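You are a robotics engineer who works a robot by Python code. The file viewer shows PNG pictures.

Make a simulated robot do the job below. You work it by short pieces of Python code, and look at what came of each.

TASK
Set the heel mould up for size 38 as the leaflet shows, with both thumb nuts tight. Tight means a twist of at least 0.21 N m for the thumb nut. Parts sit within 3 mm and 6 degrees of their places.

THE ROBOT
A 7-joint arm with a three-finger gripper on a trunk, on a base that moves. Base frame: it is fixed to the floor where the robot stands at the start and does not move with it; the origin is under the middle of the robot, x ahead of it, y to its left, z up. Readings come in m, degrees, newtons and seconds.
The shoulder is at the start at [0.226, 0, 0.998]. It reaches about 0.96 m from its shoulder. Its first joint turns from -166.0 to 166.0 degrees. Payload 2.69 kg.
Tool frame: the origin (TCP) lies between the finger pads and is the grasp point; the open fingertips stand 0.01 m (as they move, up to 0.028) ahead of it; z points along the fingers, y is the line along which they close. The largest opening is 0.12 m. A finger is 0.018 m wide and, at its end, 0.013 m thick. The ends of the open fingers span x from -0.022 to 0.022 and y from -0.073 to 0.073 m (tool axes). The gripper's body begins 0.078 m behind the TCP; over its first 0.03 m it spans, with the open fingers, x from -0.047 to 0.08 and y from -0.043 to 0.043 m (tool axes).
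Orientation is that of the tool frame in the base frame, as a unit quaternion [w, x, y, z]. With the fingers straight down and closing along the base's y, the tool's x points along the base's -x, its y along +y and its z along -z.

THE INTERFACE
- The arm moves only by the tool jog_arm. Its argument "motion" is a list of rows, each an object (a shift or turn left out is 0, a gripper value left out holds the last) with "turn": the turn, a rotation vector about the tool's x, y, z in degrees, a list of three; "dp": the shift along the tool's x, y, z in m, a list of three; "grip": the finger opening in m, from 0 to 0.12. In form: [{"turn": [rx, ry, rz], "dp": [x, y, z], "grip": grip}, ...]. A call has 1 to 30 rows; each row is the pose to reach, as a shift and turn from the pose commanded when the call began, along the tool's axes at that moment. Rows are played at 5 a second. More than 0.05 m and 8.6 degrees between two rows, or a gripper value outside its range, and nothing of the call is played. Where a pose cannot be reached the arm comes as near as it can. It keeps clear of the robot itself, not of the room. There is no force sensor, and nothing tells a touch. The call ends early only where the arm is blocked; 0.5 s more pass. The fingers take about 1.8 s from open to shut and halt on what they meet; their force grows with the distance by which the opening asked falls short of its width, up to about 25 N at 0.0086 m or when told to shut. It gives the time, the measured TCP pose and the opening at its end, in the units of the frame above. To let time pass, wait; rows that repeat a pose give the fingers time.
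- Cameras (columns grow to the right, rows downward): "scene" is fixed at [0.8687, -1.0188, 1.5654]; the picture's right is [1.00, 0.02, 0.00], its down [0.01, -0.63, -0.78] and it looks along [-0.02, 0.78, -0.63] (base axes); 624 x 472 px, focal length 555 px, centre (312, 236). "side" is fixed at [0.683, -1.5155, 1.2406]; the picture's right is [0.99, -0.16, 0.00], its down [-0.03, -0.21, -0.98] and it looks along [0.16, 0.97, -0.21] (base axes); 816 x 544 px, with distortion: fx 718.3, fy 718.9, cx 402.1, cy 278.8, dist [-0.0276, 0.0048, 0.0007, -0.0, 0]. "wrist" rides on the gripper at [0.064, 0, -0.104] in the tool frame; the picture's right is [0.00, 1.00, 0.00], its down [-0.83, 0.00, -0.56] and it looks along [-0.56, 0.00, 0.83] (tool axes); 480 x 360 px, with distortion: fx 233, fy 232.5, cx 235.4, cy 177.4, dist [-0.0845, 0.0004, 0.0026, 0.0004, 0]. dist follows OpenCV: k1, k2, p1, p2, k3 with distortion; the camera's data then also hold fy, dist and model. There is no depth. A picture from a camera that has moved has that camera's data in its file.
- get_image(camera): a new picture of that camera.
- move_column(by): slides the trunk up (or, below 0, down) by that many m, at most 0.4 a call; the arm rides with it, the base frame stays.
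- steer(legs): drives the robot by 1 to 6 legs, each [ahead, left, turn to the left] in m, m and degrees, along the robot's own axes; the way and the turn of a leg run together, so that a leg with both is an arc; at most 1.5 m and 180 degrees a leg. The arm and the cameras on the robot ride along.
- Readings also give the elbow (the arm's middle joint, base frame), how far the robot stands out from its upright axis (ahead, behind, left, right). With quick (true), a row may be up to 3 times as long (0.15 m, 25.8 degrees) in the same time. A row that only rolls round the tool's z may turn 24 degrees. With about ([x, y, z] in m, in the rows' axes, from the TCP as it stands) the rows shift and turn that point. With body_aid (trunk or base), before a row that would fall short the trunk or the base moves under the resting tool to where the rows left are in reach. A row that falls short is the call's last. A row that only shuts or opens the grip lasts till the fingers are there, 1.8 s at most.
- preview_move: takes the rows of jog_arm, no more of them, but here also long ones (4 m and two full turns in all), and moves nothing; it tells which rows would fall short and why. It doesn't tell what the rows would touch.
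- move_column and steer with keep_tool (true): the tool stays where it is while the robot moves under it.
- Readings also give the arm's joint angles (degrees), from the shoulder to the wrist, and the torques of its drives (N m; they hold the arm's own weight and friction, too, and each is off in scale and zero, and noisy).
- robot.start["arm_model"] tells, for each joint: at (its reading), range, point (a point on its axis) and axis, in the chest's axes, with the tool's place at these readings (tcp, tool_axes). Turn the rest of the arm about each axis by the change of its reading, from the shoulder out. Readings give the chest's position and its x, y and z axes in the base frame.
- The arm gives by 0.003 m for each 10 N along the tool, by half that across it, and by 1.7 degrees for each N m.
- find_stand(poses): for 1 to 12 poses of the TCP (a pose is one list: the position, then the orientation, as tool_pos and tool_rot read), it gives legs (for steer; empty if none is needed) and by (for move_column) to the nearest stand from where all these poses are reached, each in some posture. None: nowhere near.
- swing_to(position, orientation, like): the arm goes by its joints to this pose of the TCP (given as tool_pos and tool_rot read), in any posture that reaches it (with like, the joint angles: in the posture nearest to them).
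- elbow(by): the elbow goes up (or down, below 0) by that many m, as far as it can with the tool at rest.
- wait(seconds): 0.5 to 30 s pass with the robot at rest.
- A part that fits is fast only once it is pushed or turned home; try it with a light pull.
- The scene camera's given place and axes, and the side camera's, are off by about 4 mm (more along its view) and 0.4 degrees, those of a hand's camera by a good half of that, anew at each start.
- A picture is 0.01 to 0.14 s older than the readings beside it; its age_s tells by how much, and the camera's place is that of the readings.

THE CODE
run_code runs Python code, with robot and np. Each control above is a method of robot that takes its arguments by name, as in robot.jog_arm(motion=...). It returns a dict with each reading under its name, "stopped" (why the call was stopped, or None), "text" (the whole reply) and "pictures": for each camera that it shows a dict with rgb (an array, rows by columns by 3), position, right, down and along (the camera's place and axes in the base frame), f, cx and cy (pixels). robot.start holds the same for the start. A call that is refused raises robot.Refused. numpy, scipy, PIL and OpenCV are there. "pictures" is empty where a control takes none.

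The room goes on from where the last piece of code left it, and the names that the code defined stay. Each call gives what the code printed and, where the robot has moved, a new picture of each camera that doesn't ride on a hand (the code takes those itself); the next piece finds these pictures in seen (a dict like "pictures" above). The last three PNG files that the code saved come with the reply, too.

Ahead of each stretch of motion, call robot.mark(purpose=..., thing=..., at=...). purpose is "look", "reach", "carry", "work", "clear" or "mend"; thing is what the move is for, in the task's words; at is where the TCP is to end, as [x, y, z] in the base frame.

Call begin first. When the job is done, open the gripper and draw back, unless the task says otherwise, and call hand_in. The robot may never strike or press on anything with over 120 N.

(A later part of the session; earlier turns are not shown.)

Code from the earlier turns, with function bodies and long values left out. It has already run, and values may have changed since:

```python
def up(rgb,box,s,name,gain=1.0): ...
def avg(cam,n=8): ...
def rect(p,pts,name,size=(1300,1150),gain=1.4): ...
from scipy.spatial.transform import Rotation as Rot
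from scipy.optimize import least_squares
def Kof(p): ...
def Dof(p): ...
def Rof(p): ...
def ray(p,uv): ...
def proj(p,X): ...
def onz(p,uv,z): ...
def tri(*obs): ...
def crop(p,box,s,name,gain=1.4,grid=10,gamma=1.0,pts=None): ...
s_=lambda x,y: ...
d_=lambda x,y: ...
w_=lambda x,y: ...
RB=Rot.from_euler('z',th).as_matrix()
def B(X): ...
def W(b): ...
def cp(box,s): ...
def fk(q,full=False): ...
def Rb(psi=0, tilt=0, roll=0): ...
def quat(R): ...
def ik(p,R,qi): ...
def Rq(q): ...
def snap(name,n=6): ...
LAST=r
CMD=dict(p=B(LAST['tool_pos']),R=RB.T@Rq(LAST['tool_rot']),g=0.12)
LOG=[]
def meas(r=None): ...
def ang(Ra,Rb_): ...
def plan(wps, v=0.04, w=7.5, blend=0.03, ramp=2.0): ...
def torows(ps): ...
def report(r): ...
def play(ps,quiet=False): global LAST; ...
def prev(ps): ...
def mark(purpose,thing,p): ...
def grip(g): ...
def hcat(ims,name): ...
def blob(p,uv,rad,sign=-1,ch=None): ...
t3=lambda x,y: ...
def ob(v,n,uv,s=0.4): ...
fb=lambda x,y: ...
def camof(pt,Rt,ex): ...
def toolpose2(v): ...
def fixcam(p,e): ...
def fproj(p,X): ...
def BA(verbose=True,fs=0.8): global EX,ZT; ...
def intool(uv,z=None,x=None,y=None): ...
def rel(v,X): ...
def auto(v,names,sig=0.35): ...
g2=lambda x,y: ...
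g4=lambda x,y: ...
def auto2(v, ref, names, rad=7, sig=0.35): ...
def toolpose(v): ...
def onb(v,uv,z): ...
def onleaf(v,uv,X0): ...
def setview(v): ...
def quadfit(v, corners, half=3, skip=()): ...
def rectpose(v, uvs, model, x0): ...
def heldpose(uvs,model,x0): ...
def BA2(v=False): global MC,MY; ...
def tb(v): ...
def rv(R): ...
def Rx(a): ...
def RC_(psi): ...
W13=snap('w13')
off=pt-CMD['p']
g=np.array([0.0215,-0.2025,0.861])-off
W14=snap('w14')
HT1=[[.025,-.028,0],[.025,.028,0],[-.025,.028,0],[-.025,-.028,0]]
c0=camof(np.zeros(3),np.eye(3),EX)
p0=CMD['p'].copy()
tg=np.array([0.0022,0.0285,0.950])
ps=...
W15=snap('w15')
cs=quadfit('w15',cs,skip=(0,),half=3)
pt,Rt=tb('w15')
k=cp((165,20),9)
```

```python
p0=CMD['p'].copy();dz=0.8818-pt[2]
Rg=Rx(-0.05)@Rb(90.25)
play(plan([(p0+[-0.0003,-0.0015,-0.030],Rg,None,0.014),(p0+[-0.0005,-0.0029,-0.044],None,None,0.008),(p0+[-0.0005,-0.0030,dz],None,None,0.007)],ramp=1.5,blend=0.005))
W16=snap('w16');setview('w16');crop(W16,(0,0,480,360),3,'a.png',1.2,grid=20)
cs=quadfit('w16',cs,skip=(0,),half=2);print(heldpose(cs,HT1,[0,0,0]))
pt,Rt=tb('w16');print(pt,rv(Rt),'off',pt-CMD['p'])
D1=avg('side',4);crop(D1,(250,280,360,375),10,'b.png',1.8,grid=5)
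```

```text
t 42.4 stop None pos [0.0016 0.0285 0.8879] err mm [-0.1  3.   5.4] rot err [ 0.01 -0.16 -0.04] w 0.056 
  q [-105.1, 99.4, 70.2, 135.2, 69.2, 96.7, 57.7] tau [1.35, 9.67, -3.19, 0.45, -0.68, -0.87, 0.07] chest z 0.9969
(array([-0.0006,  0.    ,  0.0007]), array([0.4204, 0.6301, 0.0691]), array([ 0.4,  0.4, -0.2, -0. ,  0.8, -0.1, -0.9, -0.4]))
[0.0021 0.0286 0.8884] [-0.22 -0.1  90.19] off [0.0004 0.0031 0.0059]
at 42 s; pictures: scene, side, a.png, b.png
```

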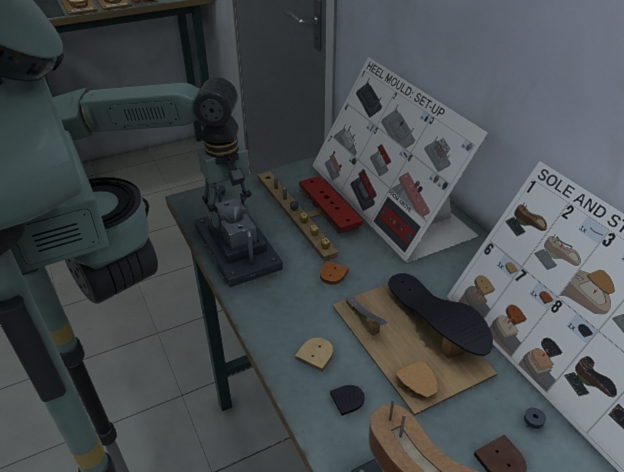

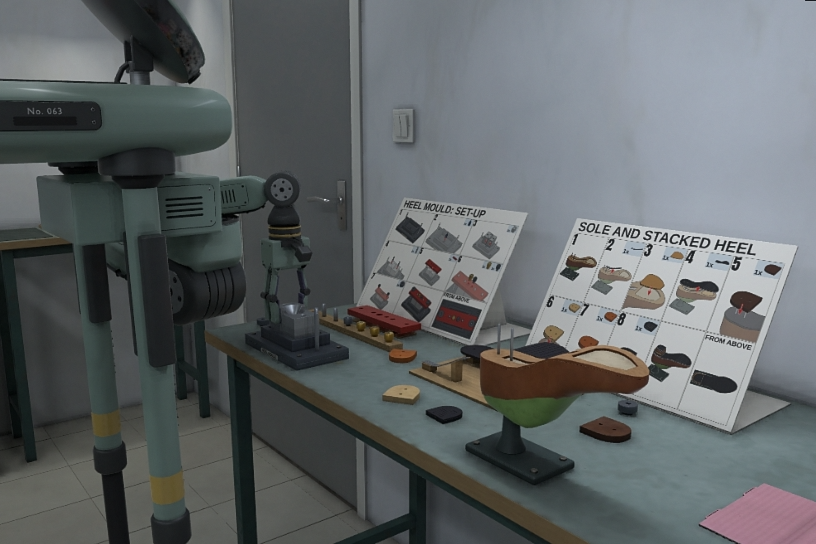

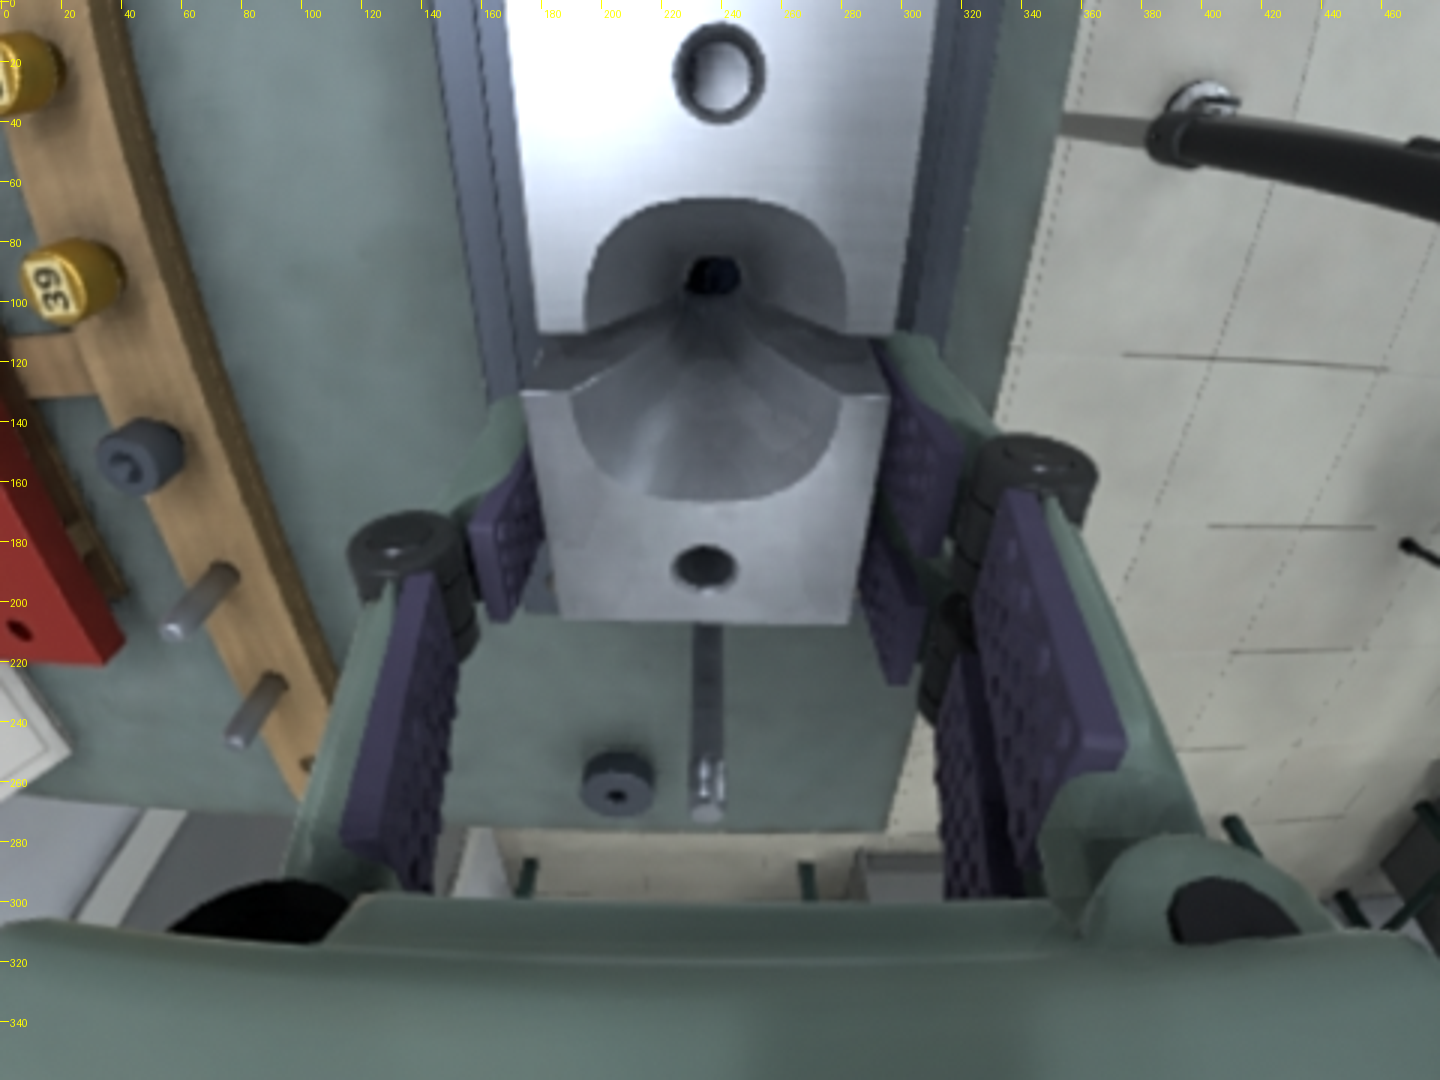

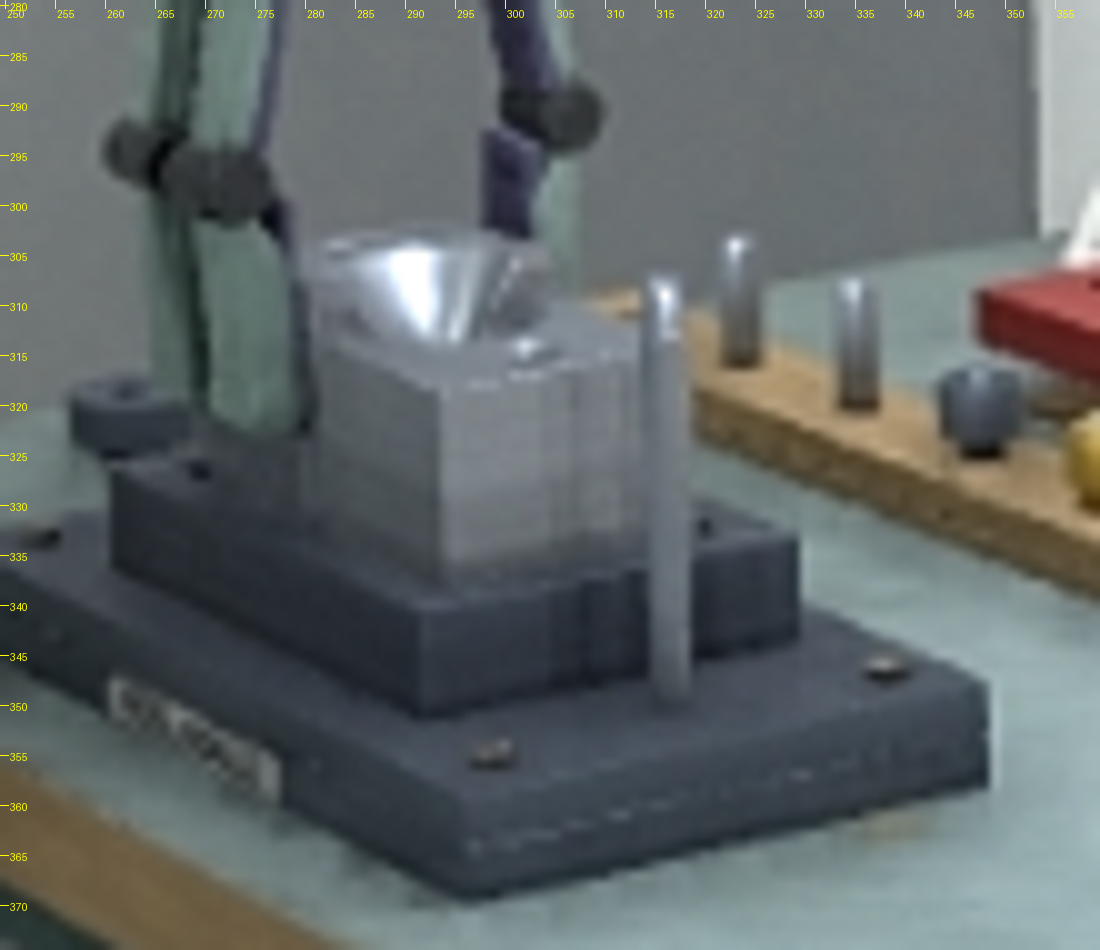

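```python
cs=quadfit('w16',[t3(522,390),t3(888,394),t3(848,625),t3(560,619)],skip=(0,),half=2)
def heldpose(uvs,model,x0,pr=0.1):
    cam=camof(np.zeros(3),np.eye(3),EX)
    f=lambda x:np.r_[(fproj(cam,np.array(model)@Rot.from_rotvec(x[3:]).as_matrix().T+x[:3])-uvs).ravel()/0.3,x[3:]/pr]
    s=least_squares(f,np.r_[x0,0,0,0],x_scale=.001);return s.x[:3],np.degrees(s.x[3:]),np.round(s.fun[:-3]*.3,1)
hp=heldpose(cs,HT1,[0,0,0]);print(hp)
auto('w16',['pl0','nut1'],.4);ob('w16','dw1',t3(237,741),.6);ob('w16','dw2',t3(174,632),.6);ob('w16','dark',t3(125,466),.6);ob('w16','stL',t3(707,812),.5)
BA2();pt,Rt=tb('w16');print(pt,rv(Rt),'off',pt-CMD['p'])
Rh=Rot.from_rotvec(np.radians(hp[1])).as_matrix()
for q in [[.025,0,0],[-.025,0,0],[.025,0,.06],[-.025,0,.06]]: print(q,pt+Rt@(hp[0]+Rh@q))
print('partner',[onb('w16',q,0.880) for q in [t3(539,332),t3(896,335),t3(719,73)]])
hcat([crop(W16,(212,70,262,115),14,None,3,grid=5,gamma=0.8),crop(W15,(212,55,262,105),14,None,2.2,grid=5,gamma=0.8)],'a.png')
crop(W16,(160,60,310,215),7,'b.png',1.5,grid=5,pts=cs)
```

```text
(array([-0.0039, -0.0003,  0.0014]), array([-1.2207,  5.1856, -0.1234]), array([-0.1, -0.2,  0. ,  0.1, -0.1, -0.1,  0.2,  0.1]))
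pl0 [  5.6 209.9] [ 0.5 -0.2]
nut1 [205.3 265.3] [-0.1 -0.4]
EX mm [-2.3222 -0.0445  4.0785] deg [ 0.1761 -0.0656 -0.4955] sd [0.3035 0.2526 0.8656] [0.0732 0.0736 0.0835] tips [0.0095 0.0281 0.0001] rms 0.47923915759981706
mould centre [0.0019 0.0023 0.8232] yaw 0.2
[0.0024 0.0286 0.8886] [-0.19 -0.13 90.19] off [0.0007 0.0031 0.0062]
[0.025, 0, 0] [0.0028 0.0076 0.8895]
[-0.025, 0, 0] [0.0025 0.0574 0.8849]
[0.025, 0, 0.06] [0.0018 0.0022 0.8298]
[-0.025, 0, 0.06] [0.0015 0.052  0.8252]
partner [array([0.0293, 0.0016, 0.88  ]), array([-0.0273,  0.0012,  0.88  ]), array([ 0.0015, -0.0346,  0.88  ])]
at 42 s; pictures: a.png, b.png
```

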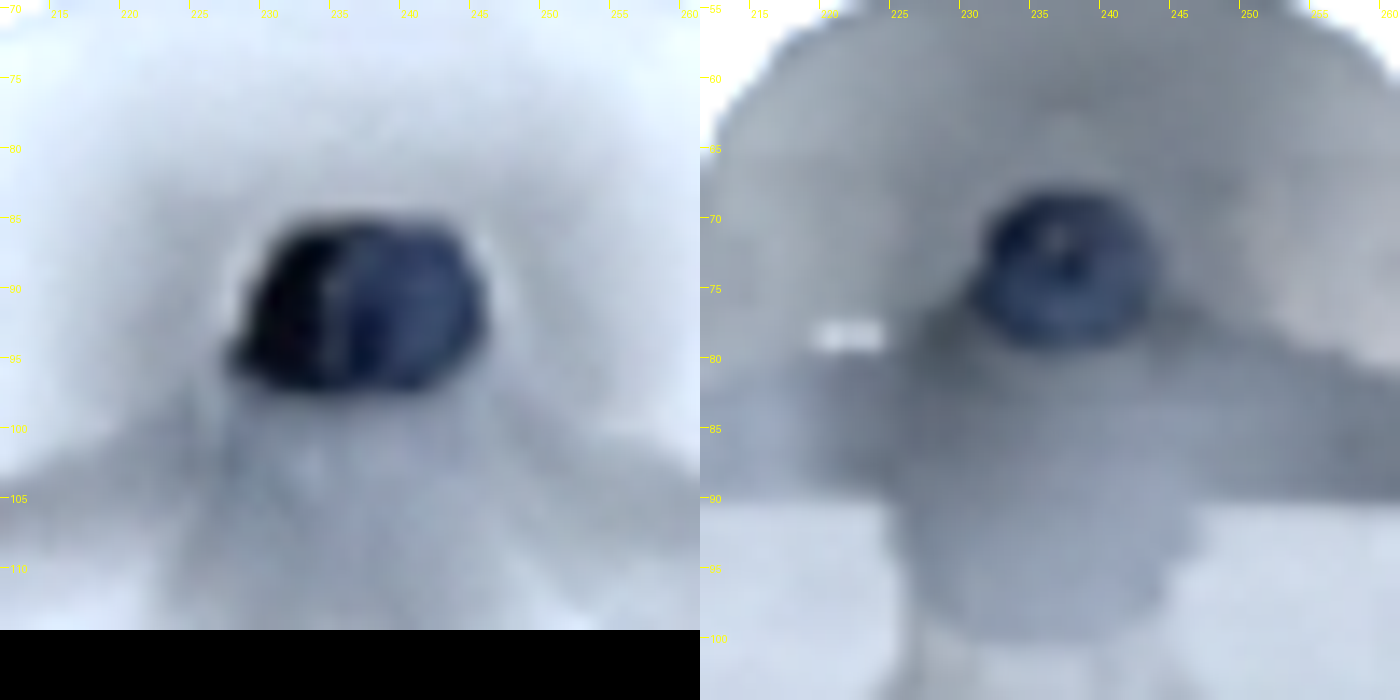

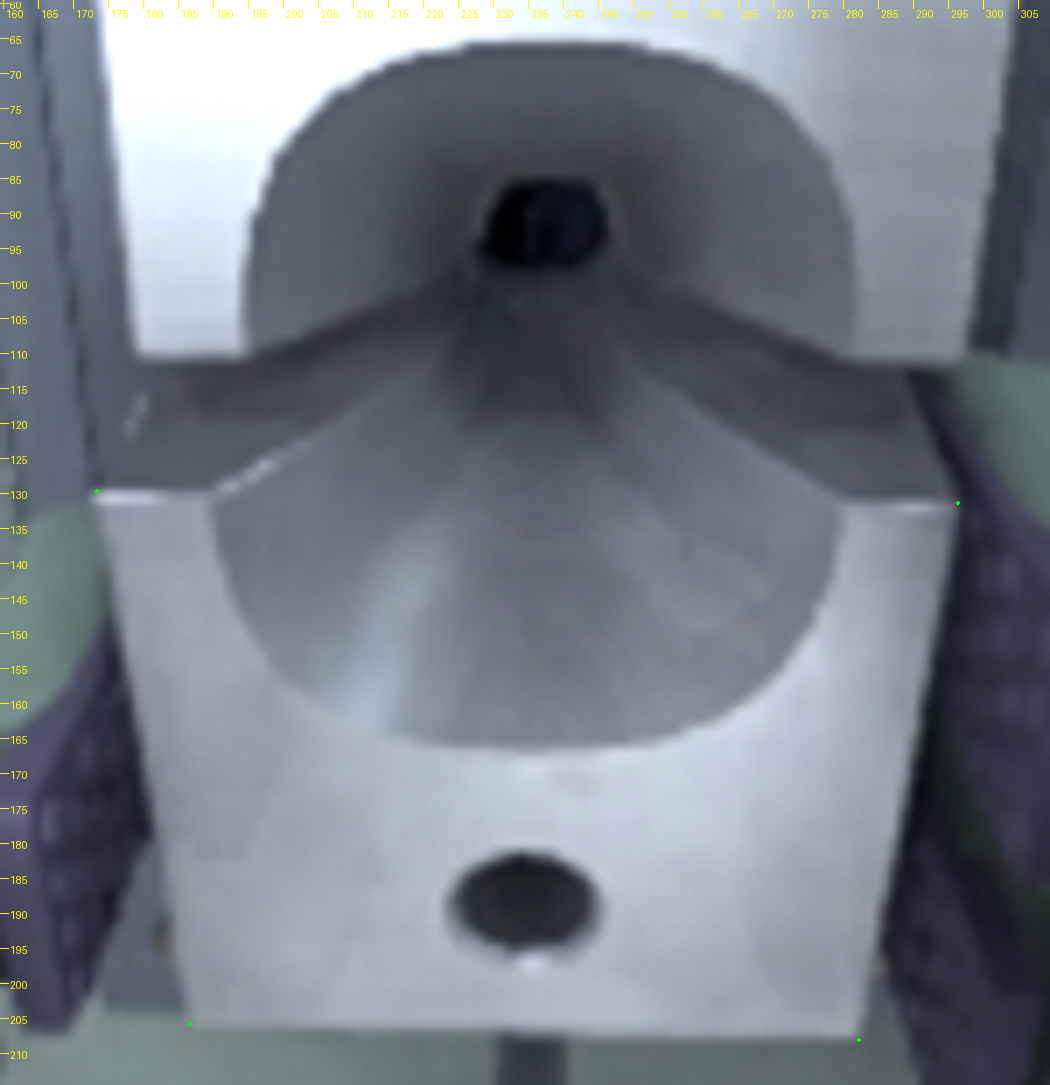

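```python
k=cp((165,20),9)
for z in (0.0625,0.060,0.055): print('notch',z,intool((235.5,101),z=z),intool((224.3,90.5),z=z),intool((247.6,90.8),z=z))
for u in [(226,97),(245,97),(226,101),(244.5,101)]: print('neck on the face',intool(u,x=0.0239))
for z in (0.830,0.833): print('pin far edge',onb('w15',(237.6,79.6),z),'left',onb('w15',(231.3,74),z),'right',onb('w15',(244.5,74),z),'near',onb('w15',(237.6,67.8),z))
print('pin width in hand',intool((227,150),z=0.0197),intool((250.6,150),z=0.0197))
hcat([crop(W14,(212,82,262,125),14,None,2.5,grid=5),crop(W15,(212,82,262,125),14,None,2,grid=5)],'a.png')
hcat([crop(W13,(212,68,262,105),14,None,2,grid=5),crop(W15,(222,60,252,85),23,None,3.2,grid=5)],'b.png')
for l in LOG[-3:]: print(l[1]['joint torques'])
def wrench(r1,r0):
    q=np.array(r1['joint angles']);p,R,P_,A_=fk(q,1);J=np.r_[np.cross(A_,p-P_).T,A_.T]
    dt=np.array(r1['joint torques'])-np.array(r0['joint torques']);w_=np.diag(1/np.array([.5,.5,.5,.5,.08,.08,.04]))
    F=-np.linalg.lstsq(w_@J.T,w_@dt,rcond=None)[0];ca=RB.T@np.array(r1['chest axes']).T;return ca@F[:3],ca@F[3:]
print(wrench(LOG[-1][1],LOG[-2][1]))
```

```text
notch 0.0625 [ 0.0167 -0.0001  0.0625] [ 0.0238 -0.0078  0.0625] [0.0238 0.0081 0.0625]
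notch 0.06 [ 0.0174 -0.0001  0.06  ] [ 0.0244 -0.0076  0.06  ] [0.0244 0.0079 0.06  ]
notch 0.055 [ 0.0188 -0.0001  0.055 ] [ 0.0256 -0.0074  0.055 ] [0.0255 0.0077 0.055 ]
neck on the face [ 0.0239 -0.006   0.0453]
neck on the face [0.0239 0.0057 0.0457]
neck on the face [ 0.0239 -0.0056  0.0363]
neck on the face [0.0239 0.0052 0.0367]
pin far edge [0.0009 0.0089 0.83  ] left [0.0066 0.0042 0.83  ] right [-0.0051  0.004   0.83  ] near [ 0.0011 -0.0011  0.83  ]
pin far edge [0.001  0.0084 0.833 ] left [0.0065 0.0037 0.833 ] right [-0.005   0.0035  0.833 ] near [ 0.0011 -0.0016  0.833 ]
pin width in hand [ 0.0003 -0.0047  0.0197] [0.0004 0.0088 0.0197]
[0.45, 10.69, -6.2, -3.12, 0.04, 0.02, 0.11]
[0.77, 12.58, -8.23, -4.27, 0.1, 0.01, 0.07]
[1.35, 9.67, -3.19, 0.45, -0.68, -0.87, 0.07]
(array([ 5.174 ,  6.0941, 20.5019]), array([-0.2916,  1.5602, -0.0033]))
at 42 s; pictures: a.png, b.png
```

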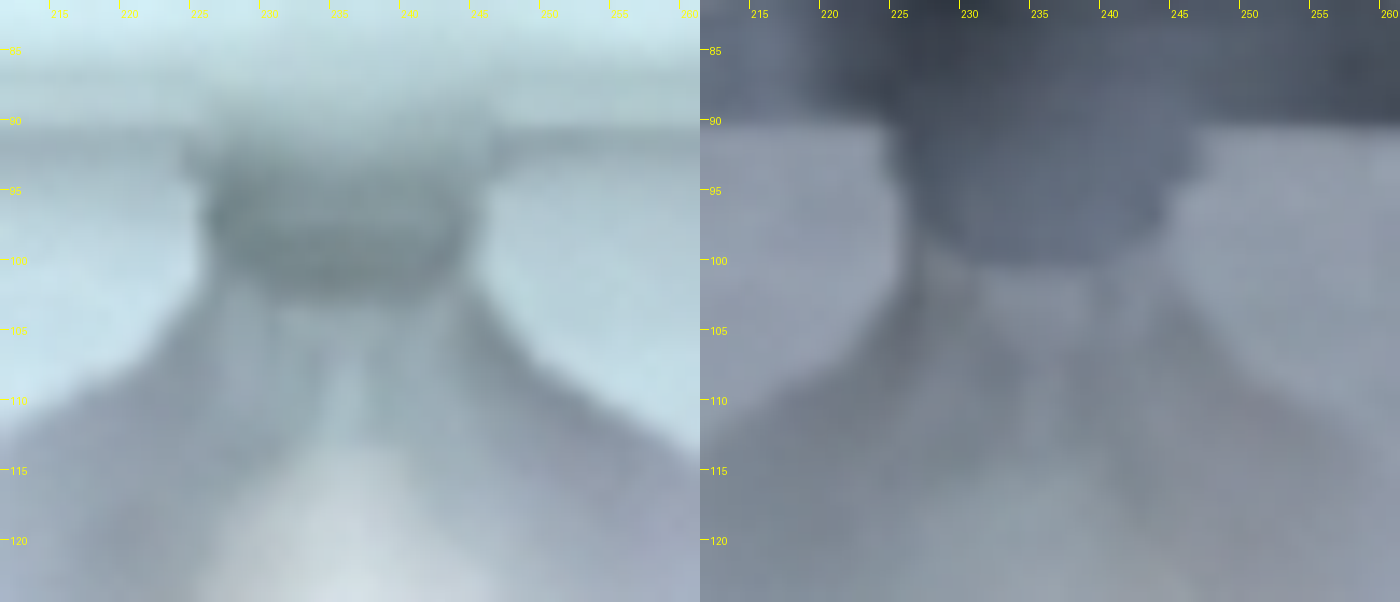

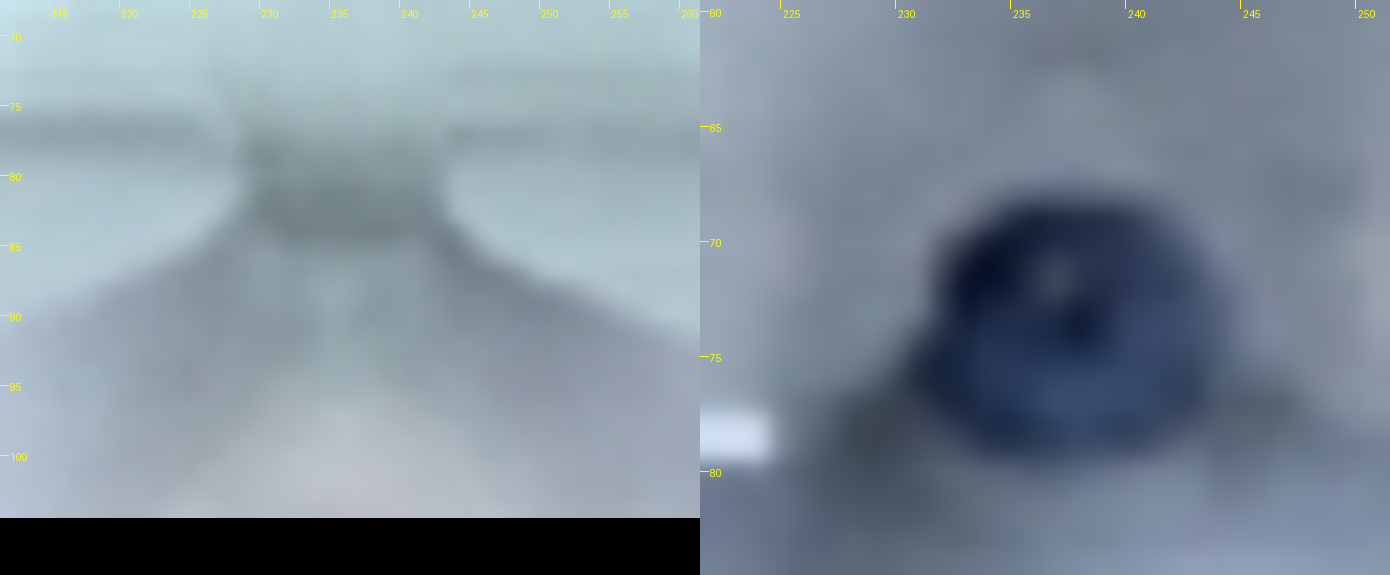

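```python
def Ry_t(a): return Rot.from_euler('y',a,degrees=True).as_matrix()
cH=np.array([-0.0039,0.0,0.0014]);RH=Ry_t(5.1)
OFF=np.array([0.0002,0.0011,-0.0007])
def toolfor(top,yaw=90.2):
    R=Rb(yaw)@RH.T;return np.array(top)-R@cH-OFF,R
p,R=toolfor([0.0013,0.0281,0.8935]);print(p,CMD['p'],rv(R))
mark('mend','mould half',p)
play(plan([(p,R,None)],v=0.004,w=2,ramp=1))
W17=snap('w17');setview('w17')
cs=quadfit('w17',cs,skip=(0,),half=2.5);hp=heldpose(cs,HT1,[0,0,0]);print(hp)
auto2('w17','w16',['pl0','nut1','dw1','dw2','dark','stL'],rad=6)
BA2();pt,Rt=tb('w17');print(pt,rv(Rt),'off',pt-CMD['p'])
Rh=Rot.from_rotvec(np.radians(hp[1]*[0,1,0])).as_matrix()
for q in [[.025,0,0],[-.025,0,0],[.025,0,.06],[-.025,0,.06]]: print(q,pt+Rt@(hp[0]+Rh@q))
crop(W17,(160,10,310,215),6,'b.png',1.4,grid=5,pts=cs)
D1=avg('side',4);crop(D1,(250,280,360,375),10,'a.png',1.8,grid=5)
```

```text
[0.0011 0.023  0.8952] [0.0017 0.0255 0.8825] [ 4.01 -4.   90.14]
t 43.7 stop None pos [0.0021 0.0235 0.8954] err mm [1.  0.5 0.2] rot err [ 0.07 -0.39  0.03] w 0.056 
  q [-103.8, 102.5, 69.1, 137.6, 70.5, 97.1, 54.3] tau [0.24, 11.69, -7.89, -3.62, -0.1, 0.07, 0.05] chest z 0.9959
(array([-0.0043, -0.0003,  0.0012]), array([-1.1147,  6.3226, -0.128 ]), array([-0. , -0.1, -0. ,  0.1, -0. , -0.1,  0.1,  0.1]))
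  pl0 [ 15. 199.] [-0.25  1.  ] 0.99 
  nut1 [207. 248.] [-0.25  0.75] 0.98 
  dw1 [ 86. 233.] [0.25 0.25] 0.98 
  dw2 [ 65. 200.] [0. 1.] 0.93 
  dark [ 47. 148.] [-0.75  1.25] 0.97 
  stL [233. 259.] [0.5  0.75] 0.64 skipped
EX mm [-2.2707 -0.0305  3.9379] deg [ 0.1653 -0.0687 -0.4791] sd [0.2956 0.247  0.8549] [0.0708 0.072  0.0821] tips [0.0094 0.0281 0.0002] rms 0.48335195095784095
mould centre [0.0018 0.0024 0.8233] yaw 0.19
[0.0012 0.0235 0.8948] [ 3.77 -4.27 90.07] off [ 0.0001  0.0005 -0.0005]
[0.025, 0, 0] [0.0015 0.0028 0.8945]
[-0.025, 0, 0] [0.0014 0.0528 0.8935]
[0.025, 0, 0.06] [0.0019 0.0015 0.8345]
[-0.025, 0, 0.06] [0.0018 0.0515 0.8335]
at 44 s; pictures: scene, side, b.png, a.png
```

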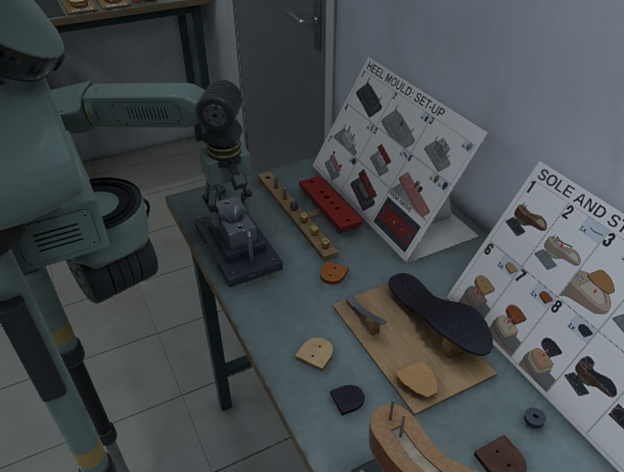

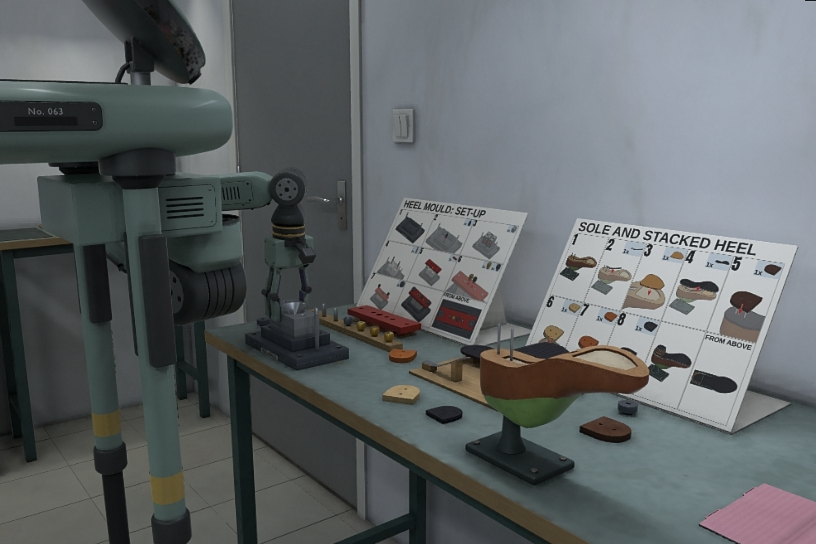

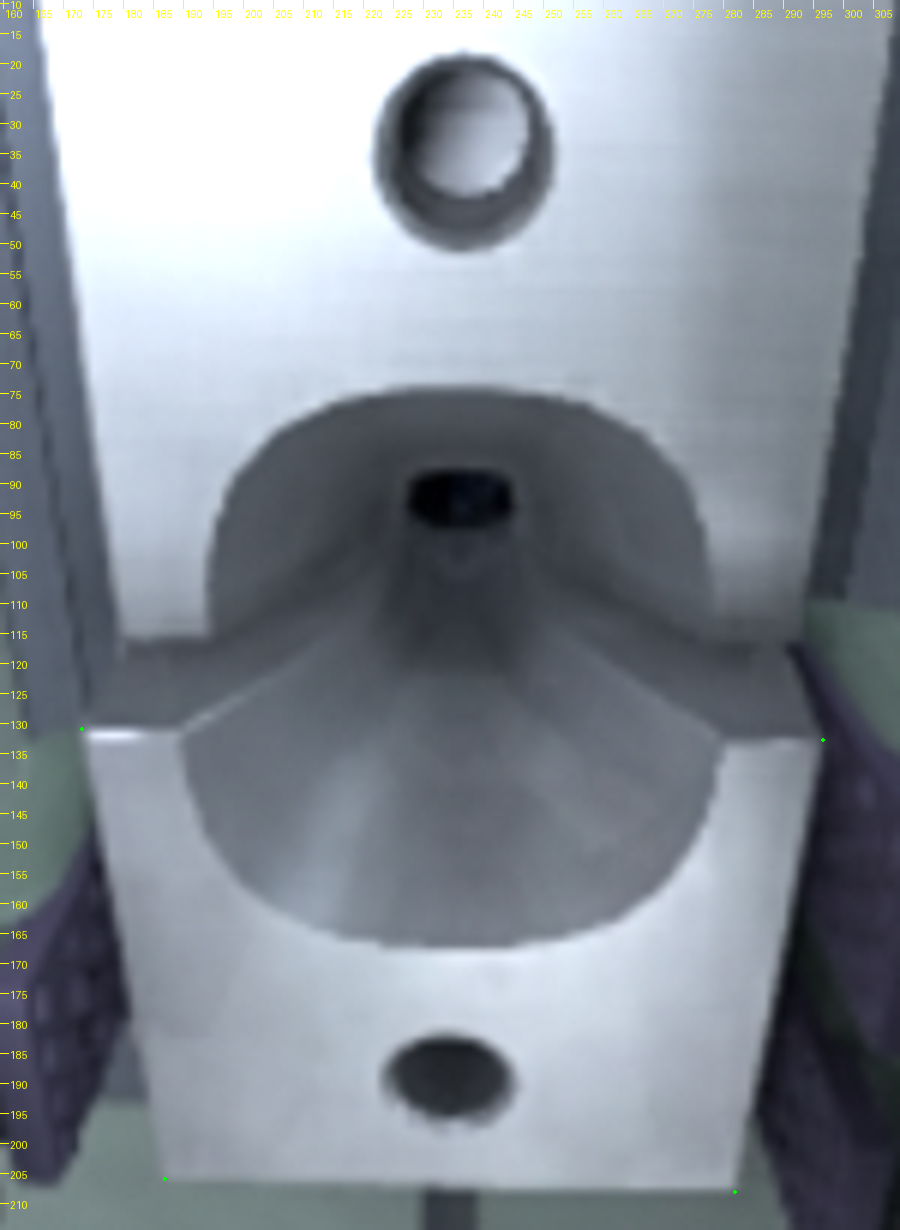

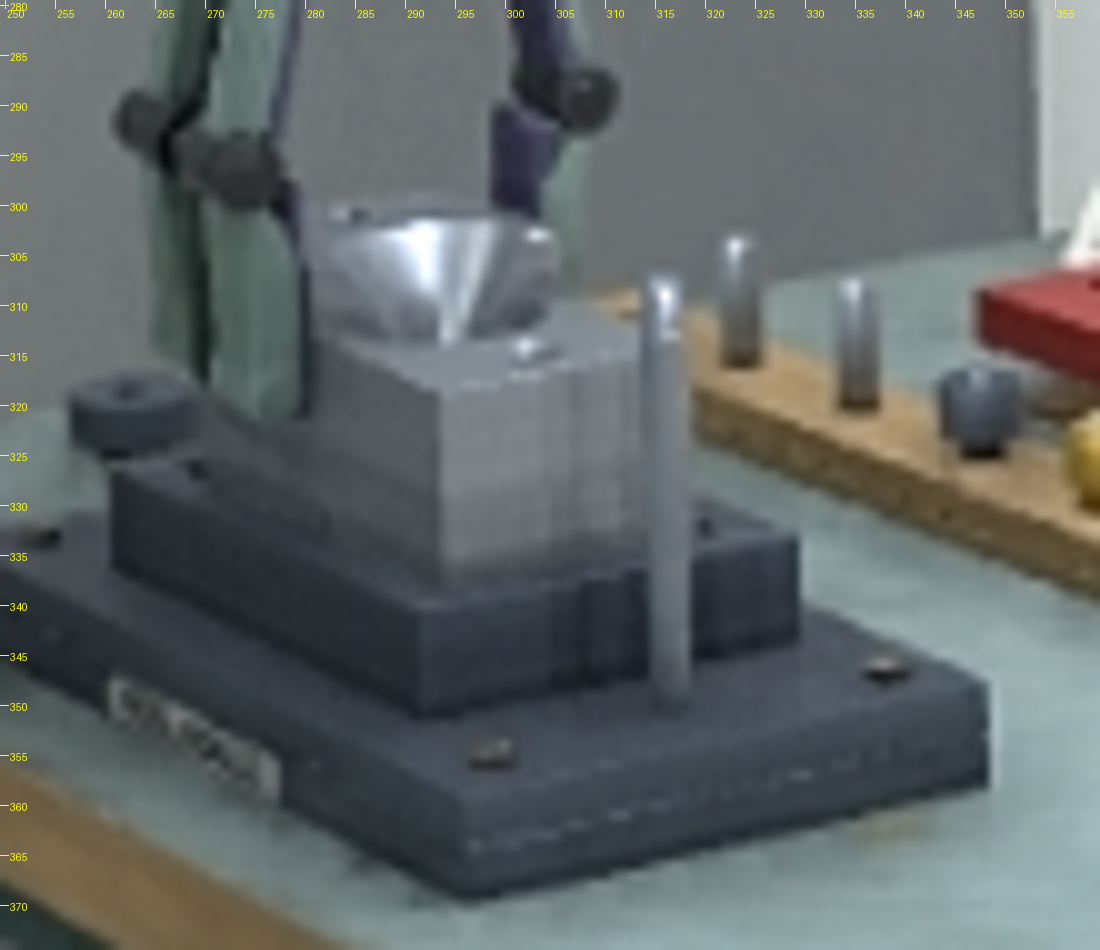

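```python
cH=hp[0]*[1,0,1];RH=Ry_t(6.35);OFF=np.array([0.0001,0.0007,-0.0005])
p1,R=toolfor([0.0018,0.0282,0.893]);p2,R=toolfor([0.0018,0.0282,0.8865])
mark('mend','mould half',toolfor([0.0018,0.0282,0.88])[0])
r0=LAST
play(plan([(p1,R,None),(p2,R,None)],v=0.003,w=1,ramp=1,blend=0.0003))
print(wrench(LAST,r0))
def look_half(v,ref):
    global cs,hp,pt,Rt
    Wv=snap(v);setview(v)
    cs=quadfit(v,cs,skip=(0,),half=2.5);hp=heldpose(cs,HT1,[0,0,0]);print(hp)
    auto2(v,ref,['pl0','nut1','dw1','dw2','dark','stL'],rad=6)
    BA2();pt,Rt=tb(v);print(pt,rv(Rt),'off',pt-CMD['p'])
    Rh=Rot.from_rotvec(np.radians(hp[1]*[0,1,0])).as_matrix()
    for q in [[.025,0,0],[-.025,0,0],[.025,0,.06],[-.025,0,.06]]: print(q,pt+Rt@(hp[0]+Rh@q))
    crop(Wv,(160,10,310,215),6,'b.png',1.4,grid=5,pts=cs)
look_half('w18','w17')
```

```text
t 45.1 stop None pos [0.0009 0.0241 0.8873] err mm [-0.8  1.  -0.4] rot err [ 0.04 -0.2   0.04] w 0.056 
  q [-103.4, 102.7, 70.3, 138.4, 72.1, 96.8, 53.3] tau [0.58, 11.67, -7.65, -3.57, 0.36, 0.15, 0.13] chest z 0.996
(array([-1.5117, -0.3332,  1.7497]), array([-0.3907, -0.1434,  0.0641]))
(array([-0.0042, -0.0003,  0.001 ]), array([-0.996 ,  6.3333,  0.0141]), array([-0.1, -0.2, -0. ,  0.1, -0. , -0.1,  0.1,  0.2]))
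  nut1 [206. 249.] [0.5 0.5] 0.97 
  dw1 [ 83. 236.] [1.   0.25] 0.98 
  dw2 [ 60. 204.] [0.75 0.5 ] 0.96 
  dark [ 40. 151.] [1.   0.75] 0.97 
  stL [233. 267.] [1.   0.25] 0.43 skipped
EX mm [-2.2157 -0.0072  3.7522] deg [ 0.1695 -0.0637 -0.4703] sd [0.291  0.244  0.8478] [0.0695 0.0713 0.0815] tips [0.0093 0.028  0.0002] rms 0.4818605042979671
mould centre [0.0018 0.0024 0.8235] yaw 0.18
[0.0015 0.024  0.8878] [ 4.83 -5.15 90.02] off [-0.0002  0.0009  0.0001]
[0.025, 0, 0] [0.0019 0.0033 0.8873]
[-0.025, 0, 0] [0.0018 0.0533 0.8873]
[0.025, 0, 0.06] [0.0021 0.0033 0.8273]
[-0.025, 0, 0.06] [0.002  0.0533 0.8273]
at 45 s; pictures: scene, side, b.png
```

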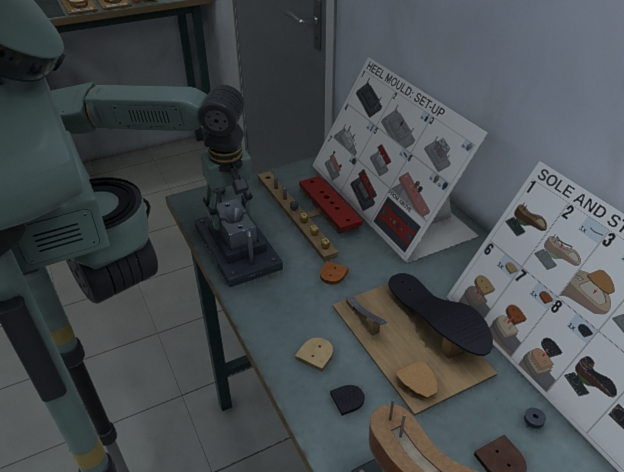

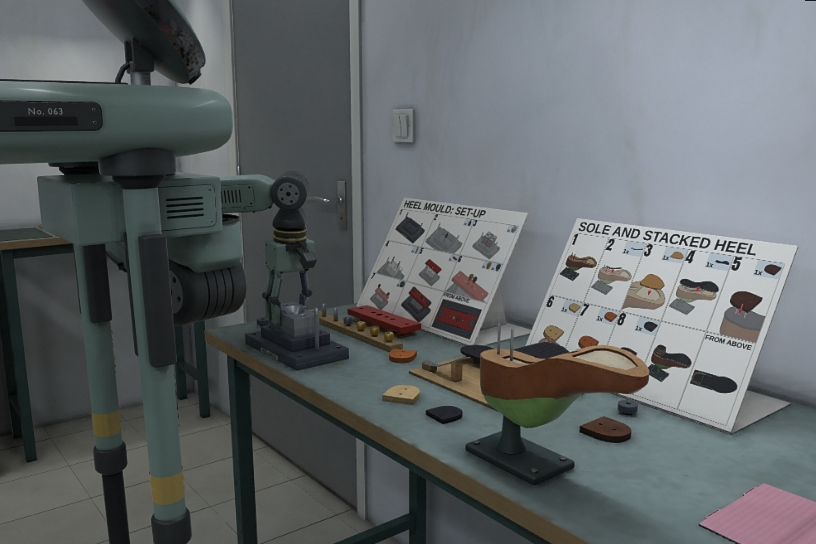

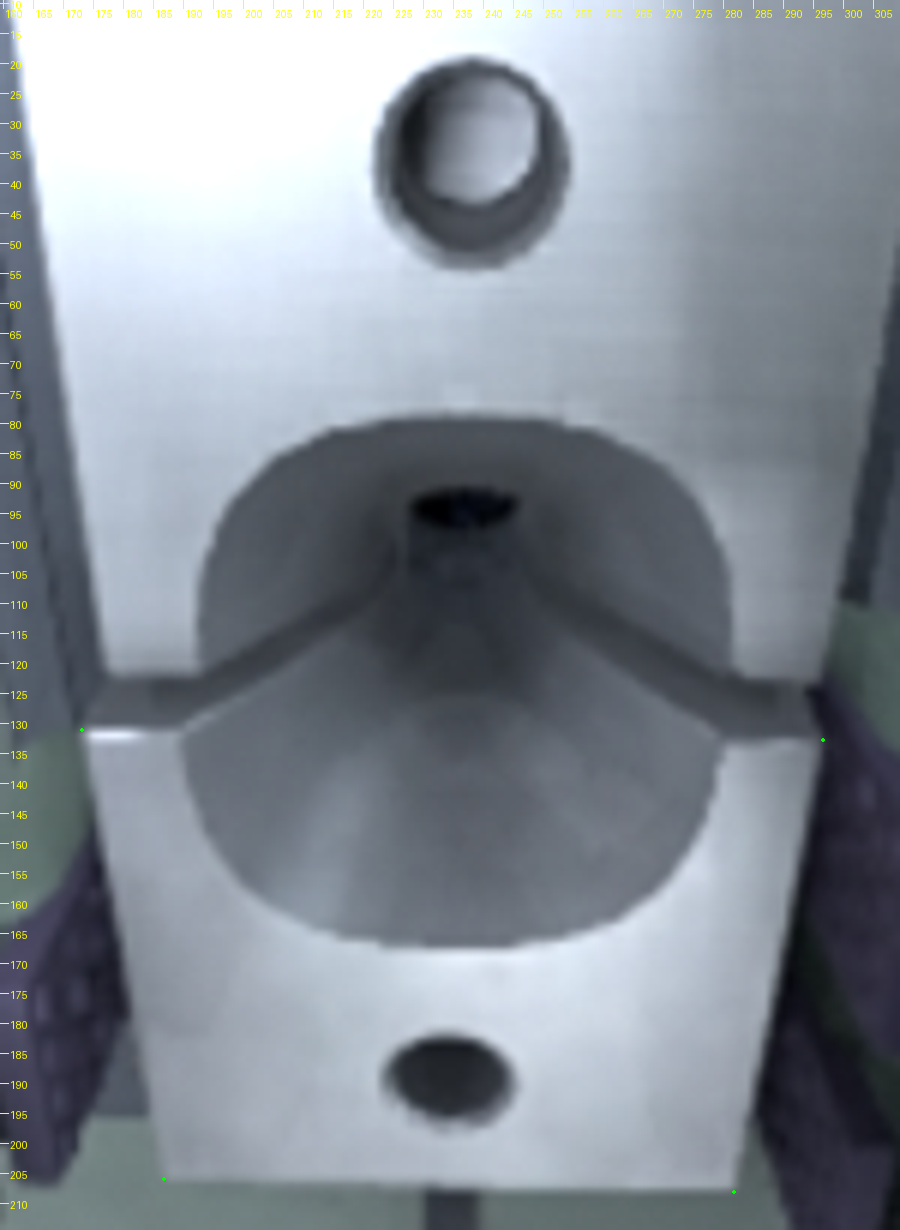

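```python
r0=LAST
play(plan([(CMD['p']+[0,-0.0001,-0.0078],None,None)],v=0.004,ramp=1))
print(wrench(LAST,r0))
look_half('w19','w18')
```

```text
t 45.9 stop None pos [0.0017 0.025  0.8809] err mm [-0.   1.9  1. ] rot err [ 0.1  -0.3   0.03] w 0.056 
  q [-103.4, 102.3, 71.3, 138.8, 73.2, 96.2, 53.2] tau [0.33, 10.95, -5.85, -2.47, 0.49, -0.19, 0.15] chest z 0.9962
(array([ 1.181 , -0.2133,  7.6861]), array([-0.0599,  0.6312,  0.09  ]))
(array([-0.0042, -0.0003,  0.0008]), array([-0.9853,  6.2814,  0.02  ]), array([-0. , -0.2, -0. ,  0.1,  0. , -0.1,  0.1,  0.1]))
  nut1 [206. 254.] [0. 0.] 0.98 
  dw1 [ 81. 240.] [ 0.5  -0.25] 0.99 
  dw2 [ 58. 209.] [0.25 0.  ] 0.97 
  dark [ 37. 156.] [0.25 0.5 ] 0.96 
  stL [234. 276.] [-0.25  0.  ] 0.77 skipped
EX mm [-2.1967  0.0191  3.7002] deg [ 0.175  -0.0649 -0.4631] sd [0.2867 0.2419 0.8402] [0.0686 0.0708 0.081 ] tips [0.0093 0.028  0.0002] rms 0.47905820004524174
mould centre [0.0018 0.0024 0.8235] yaw 0.18
[0.002  0.0242 0.8817] [ 4.74 -5.28 90.05] off [0.0003 0.0011 0.0018]
[0.025, 0, 0] [0.0023 0.0034 0.8813]
[-0.025, 0, 0] [0.0022 0.0534 0.8814]
[0.025, 0, 0.06] [0.0027 0.0035 0.8213]
[-0.025, 0, 0.06] [0.0026 0.0535 0.8214]
at 46 s; pictures: scene, side, b.png
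```

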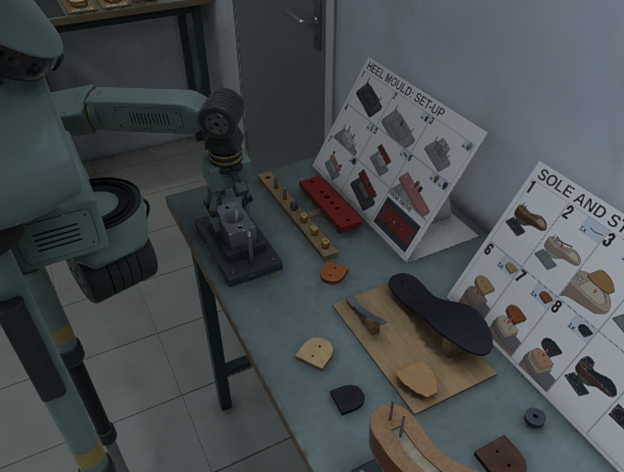

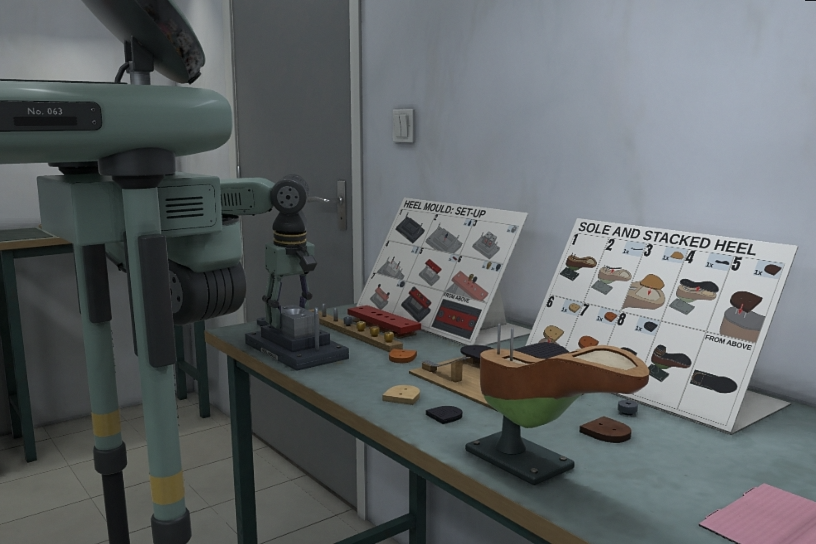

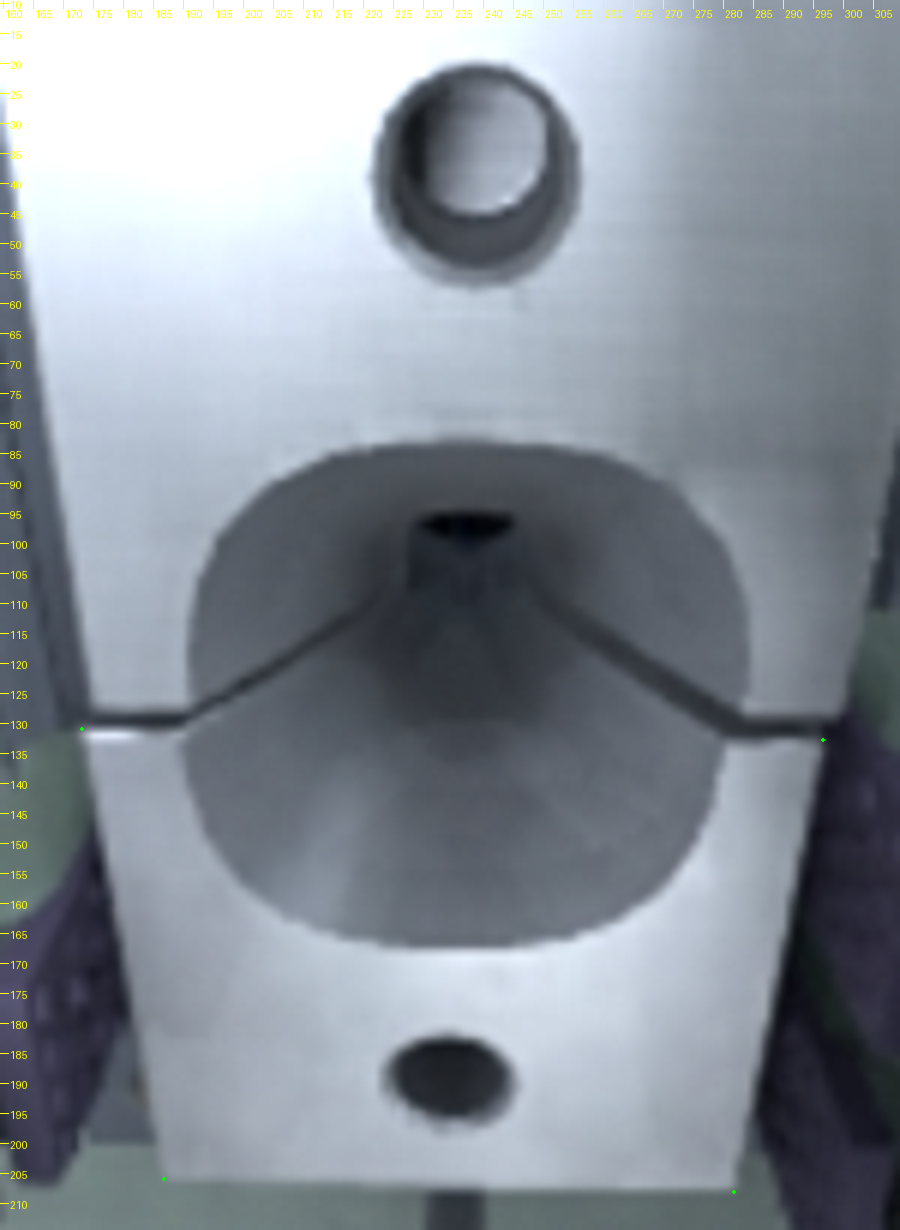

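```python
p=CMD['p']+[-0.0003,-0.0008,0.0011];mark('clear','mould half',[p[0],p[1],0.93])
play([(p,CMD['R'],0.0),(p,CMD['R'],0.0),(p,CMD['R'],0.067)],quiet=True)
R90=Rx(-0.05)@Rb(90.25);OFF=np.array([0.0001,0.0009,-0.0005])
tg=np.array([0.1617,0.1029,0.885])-OFF
ps=plan([([p[0],p[1],0.94],None,None,0.025),([0.15,0.095,0.94],R90,0.03),(tg,None,0.024,0.025)],blend=0.025);prev(ps)
mark('reach','dowel pin',[0.1617,0.1029,0.856])
play(ps)
W20=snap('w20');setview('w20');crop(W20,(0,0,480,360),3,'a.png',1.3,grid=20)
S1=avg('scene',4);D1=avg('side',4)
hcat([crop(S1,(195,180,295,290),7,None,2.2),crop(D1,(250,275,360,375),7,None,1.8)],'c.png')
```

```text
11 rows: every row is in reach
t 49.7 stop None pos [0.1622 0.1027 0.8848] err mm [ 0.6  0.7 -0.7] rot err [-0.07  0.2  -0.04] w 0.025 
  q [-83.9, 100.8, 80.8, 102.6, 77.2, 96.6, 70.4] tau [0.29, 17.06, -9.35, -1.31, 0.06, 0.07, 0.09] chest z 0.9988
at 50 s; pictures: scene, side, a.png, c.png
```

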